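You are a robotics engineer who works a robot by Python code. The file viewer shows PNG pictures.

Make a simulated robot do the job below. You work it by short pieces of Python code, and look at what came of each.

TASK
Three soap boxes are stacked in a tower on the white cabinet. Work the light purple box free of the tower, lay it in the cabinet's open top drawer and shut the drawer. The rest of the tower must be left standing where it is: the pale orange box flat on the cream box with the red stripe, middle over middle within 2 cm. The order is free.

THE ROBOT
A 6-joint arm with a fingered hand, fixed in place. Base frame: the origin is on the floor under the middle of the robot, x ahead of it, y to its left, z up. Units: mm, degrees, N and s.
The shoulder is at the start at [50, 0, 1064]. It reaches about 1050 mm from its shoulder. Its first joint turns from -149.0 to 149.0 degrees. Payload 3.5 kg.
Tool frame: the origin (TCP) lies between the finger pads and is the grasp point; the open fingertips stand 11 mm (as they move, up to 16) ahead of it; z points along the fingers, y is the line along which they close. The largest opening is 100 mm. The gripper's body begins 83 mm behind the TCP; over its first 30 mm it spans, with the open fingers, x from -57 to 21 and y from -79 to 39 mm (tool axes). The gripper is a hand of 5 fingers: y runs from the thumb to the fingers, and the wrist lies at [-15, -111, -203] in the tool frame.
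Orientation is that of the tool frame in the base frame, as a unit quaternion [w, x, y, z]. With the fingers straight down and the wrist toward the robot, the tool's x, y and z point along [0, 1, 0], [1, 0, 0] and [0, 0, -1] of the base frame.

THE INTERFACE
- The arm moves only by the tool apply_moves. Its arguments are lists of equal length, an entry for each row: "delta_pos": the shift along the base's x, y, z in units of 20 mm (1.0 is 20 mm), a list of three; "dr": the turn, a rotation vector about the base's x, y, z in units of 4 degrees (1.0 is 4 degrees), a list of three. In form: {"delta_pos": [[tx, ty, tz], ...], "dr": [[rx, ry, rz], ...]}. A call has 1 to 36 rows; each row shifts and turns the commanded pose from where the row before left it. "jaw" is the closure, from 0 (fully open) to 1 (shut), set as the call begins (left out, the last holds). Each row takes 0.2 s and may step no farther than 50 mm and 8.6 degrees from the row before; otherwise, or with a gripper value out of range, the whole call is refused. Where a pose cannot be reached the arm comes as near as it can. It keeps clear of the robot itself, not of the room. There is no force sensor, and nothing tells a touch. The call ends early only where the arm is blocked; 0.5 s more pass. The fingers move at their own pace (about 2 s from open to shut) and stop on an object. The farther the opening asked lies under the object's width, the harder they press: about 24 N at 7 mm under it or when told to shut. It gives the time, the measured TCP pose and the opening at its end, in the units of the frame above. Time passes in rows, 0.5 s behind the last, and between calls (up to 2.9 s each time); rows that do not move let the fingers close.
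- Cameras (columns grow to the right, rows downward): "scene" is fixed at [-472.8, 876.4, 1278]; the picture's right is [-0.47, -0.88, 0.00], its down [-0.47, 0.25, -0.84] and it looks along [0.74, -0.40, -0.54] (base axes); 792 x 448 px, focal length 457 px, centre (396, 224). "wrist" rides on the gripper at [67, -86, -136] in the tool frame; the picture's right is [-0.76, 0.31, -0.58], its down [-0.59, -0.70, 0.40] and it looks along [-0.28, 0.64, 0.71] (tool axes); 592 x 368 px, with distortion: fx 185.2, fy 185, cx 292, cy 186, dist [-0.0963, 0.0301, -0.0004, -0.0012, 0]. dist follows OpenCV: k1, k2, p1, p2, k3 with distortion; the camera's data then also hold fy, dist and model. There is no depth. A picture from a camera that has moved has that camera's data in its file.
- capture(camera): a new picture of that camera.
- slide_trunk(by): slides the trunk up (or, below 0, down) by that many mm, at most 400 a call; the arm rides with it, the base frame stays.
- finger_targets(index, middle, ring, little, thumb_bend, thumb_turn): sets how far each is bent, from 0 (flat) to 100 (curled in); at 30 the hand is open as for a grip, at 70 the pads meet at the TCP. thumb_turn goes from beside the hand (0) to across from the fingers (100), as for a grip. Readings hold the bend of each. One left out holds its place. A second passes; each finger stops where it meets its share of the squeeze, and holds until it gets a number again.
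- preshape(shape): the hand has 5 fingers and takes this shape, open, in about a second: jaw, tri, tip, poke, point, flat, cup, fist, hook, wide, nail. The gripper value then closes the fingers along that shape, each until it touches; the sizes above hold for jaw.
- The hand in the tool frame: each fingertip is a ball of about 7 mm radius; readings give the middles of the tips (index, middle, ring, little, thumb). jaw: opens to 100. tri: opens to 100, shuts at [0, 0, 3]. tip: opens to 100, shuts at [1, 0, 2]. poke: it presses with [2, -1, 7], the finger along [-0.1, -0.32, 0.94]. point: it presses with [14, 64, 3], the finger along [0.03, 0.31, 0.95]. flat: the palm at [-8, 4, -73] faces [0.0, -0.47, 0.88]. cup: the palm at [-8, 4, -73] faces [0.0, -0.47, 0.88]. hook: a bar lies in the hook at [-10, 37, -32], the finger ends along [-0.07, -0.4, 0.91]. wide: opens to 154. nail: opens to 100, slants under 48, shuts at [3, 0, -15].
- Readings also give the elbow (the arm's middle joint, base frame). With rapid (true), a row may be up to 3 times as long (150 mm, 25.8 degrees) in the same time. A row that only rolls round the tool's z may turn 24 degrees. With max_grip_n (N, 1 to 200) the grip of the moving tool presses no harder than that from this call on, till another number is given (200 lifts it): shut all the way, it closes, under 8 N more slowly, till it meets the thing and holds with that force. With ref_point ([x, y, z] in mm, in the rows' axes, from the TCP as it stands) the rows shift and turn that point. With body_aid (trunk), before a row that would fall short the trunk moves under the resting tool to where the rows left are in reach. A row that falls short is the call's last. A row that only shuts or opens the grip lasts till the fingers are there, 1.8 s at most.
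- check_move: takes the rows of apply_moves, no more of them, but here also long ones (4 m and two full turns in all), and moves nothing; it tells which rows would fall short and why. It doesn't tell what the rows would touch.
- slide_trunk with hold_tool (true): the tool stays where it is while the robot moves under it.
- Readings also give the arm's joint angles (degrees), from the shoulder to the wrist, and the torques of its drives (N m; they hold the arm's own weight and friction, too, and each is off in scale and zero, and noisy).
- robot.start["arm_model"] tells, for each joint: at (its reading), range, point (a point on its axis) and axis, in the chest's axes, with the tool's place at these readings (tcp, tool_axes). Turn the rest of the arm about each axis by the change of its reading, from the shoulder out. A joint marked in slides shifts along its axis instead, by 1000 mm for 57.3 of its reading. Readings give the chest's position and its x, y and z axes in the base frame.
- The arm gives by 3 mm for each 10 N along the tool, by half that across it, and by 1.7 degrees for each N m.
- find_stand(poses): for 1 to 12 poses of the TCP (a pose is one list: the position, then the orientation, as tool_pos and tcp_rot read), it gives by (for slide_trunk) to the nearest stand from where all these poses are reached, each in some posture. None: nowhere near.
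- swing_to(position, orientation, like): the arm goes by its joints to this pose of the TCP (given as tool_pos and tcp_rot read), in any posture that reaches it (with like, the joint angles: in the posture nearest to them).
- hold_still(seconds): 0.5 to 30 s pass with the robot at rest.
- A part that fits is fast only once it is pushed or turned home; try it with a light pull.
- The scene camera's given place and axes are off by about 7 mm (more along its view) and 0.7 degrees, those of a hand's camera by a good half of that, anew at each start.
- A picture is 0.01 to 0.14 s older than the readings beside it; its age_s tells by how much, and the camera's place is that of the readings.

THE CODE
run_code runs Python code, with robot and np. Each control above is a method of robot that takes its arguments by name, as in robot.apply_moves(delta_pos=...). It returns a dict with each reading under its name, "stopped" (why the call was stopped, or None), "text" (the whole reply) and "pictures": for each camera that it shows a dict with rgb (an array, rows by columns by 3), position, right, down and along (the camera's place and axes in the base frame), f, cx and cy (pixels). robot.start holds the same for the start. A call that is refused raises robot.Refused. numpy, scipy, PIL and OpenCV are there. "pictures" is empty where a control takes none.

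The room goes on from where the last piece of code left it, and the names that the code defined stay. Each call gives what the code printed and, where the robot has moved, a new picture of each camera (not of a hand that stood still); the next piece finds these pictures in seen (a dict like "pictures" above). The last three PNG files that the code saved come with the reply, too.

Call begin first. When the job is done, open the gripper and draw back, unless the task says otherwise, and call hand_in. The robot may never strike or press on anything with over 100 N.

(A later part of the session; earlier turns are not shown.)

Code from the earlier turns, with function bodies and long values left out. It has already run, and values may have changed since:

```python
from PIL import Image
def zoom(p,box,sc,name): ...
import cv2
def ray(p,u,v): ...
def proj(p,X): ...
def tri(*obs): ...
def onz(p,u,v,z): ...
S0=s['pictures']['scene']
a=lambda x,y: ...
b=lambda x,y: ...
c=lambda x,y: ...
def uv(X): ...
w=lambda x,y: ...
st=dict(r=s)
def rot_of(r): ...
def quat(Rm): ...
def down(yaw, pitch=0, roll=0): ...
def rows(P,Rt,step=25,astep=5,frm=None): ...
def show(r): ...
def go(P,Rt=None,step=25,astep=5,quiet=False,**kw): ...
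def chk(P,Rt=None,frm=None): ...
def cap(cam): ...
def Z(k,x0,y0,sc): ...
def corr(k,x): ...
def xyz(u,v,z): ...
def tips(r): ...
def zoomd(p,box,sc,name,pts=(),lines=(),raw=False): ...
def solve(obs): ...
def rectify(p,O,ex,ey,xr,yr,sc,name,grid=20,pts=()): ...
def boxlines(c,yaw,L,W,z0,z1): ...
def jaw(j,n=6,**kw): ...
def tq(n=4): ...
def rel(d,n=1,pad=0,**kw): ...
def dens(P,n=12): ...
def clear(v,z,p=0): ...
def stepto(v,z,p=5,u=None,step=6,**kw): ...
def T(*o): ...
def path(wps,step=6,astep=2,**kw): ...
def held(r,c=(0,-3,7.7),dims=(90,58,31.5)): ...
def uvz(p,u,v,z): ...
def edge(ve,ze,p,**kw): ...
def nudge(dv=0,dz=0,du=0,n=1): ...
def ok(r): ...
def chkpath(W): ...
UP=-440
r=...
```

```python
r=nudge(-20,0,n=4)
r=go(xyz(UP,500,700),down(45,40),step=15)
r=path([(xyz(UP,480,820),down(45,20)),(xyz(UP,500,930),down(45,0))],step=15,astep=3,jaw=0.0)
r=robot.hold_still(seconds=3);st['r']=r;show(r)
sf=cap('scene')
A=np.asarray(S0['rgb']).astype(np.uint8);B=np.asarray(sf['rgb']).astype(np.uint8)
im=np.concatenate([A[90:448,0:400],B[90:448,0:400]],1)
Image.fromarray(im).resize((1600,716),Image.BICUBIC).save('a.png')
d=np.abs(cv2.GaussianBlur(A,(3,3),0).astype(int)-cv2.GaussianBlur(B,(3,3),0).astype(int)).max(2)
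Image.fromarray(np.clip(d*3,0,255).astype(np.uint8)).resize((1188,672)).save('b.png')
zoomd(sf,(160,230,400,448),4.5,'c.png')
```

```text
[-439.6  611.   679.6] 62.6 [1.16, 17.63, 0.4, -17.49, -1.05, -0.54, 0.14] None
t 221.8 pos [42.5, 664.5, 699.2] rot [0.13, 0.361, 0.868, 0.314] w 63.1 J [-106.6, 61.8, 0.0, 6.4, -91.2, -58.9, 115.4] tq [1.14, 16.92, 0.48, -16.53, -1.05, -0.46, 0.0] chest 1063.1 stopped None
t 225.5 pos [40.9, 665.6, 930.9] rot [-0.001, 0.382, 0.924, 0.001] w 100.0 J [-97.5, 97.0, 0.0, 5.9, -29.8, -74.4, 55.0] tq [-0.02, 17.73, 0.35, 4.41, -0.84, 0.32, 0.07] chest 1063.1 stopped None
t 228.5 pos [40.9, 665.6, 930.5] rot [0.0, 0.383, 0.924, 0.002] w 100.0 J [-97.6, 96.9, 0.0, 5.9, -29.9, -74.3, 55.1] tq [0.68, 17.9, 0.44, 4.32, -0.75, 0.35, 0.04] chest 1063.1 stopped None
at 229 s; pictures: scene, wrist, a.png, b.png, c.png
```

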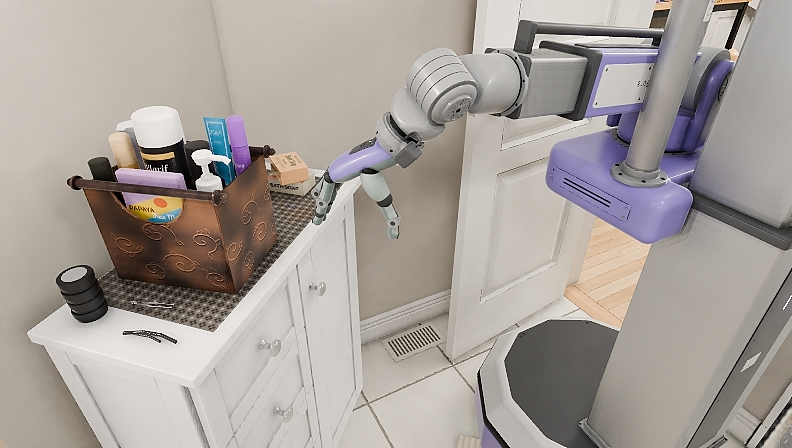

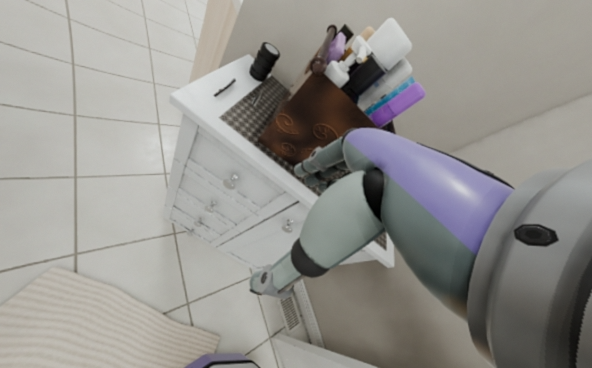

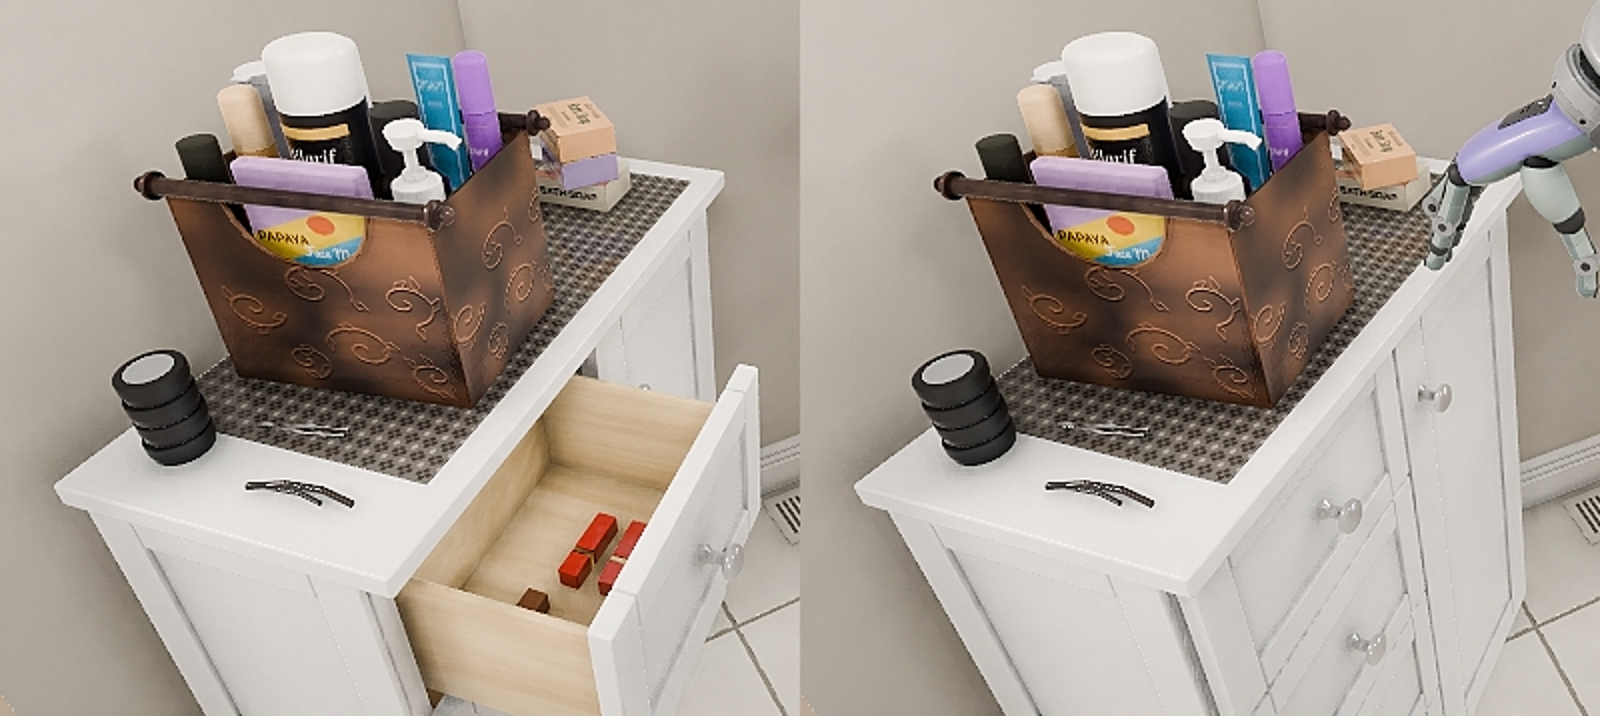

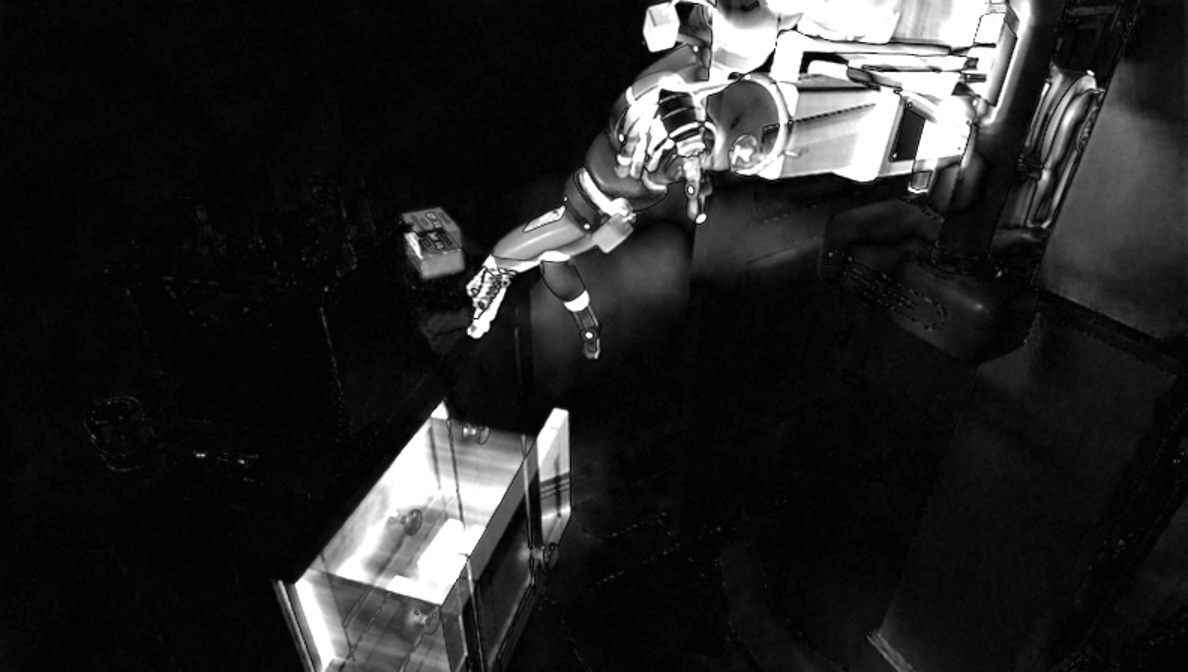

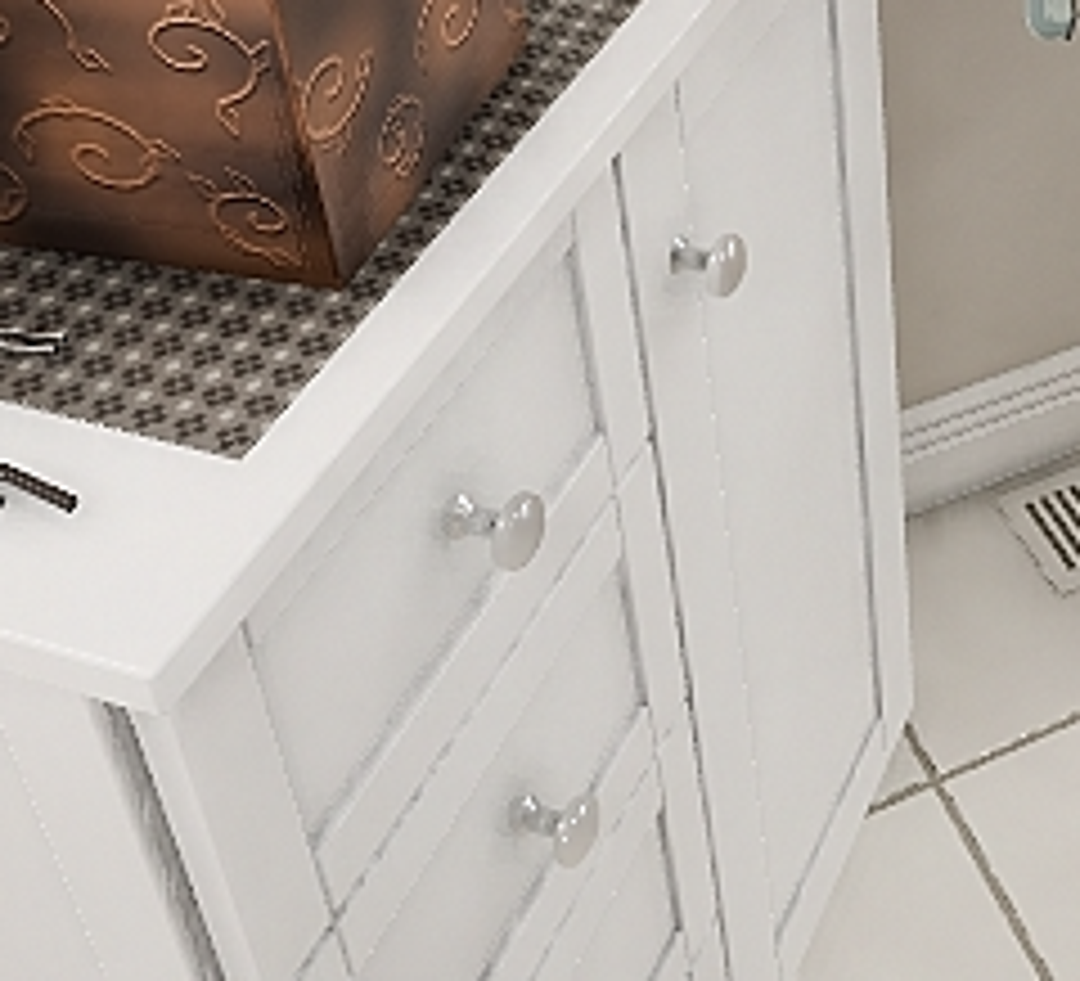

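Request:
hand_in()

```text
Handed in.
```

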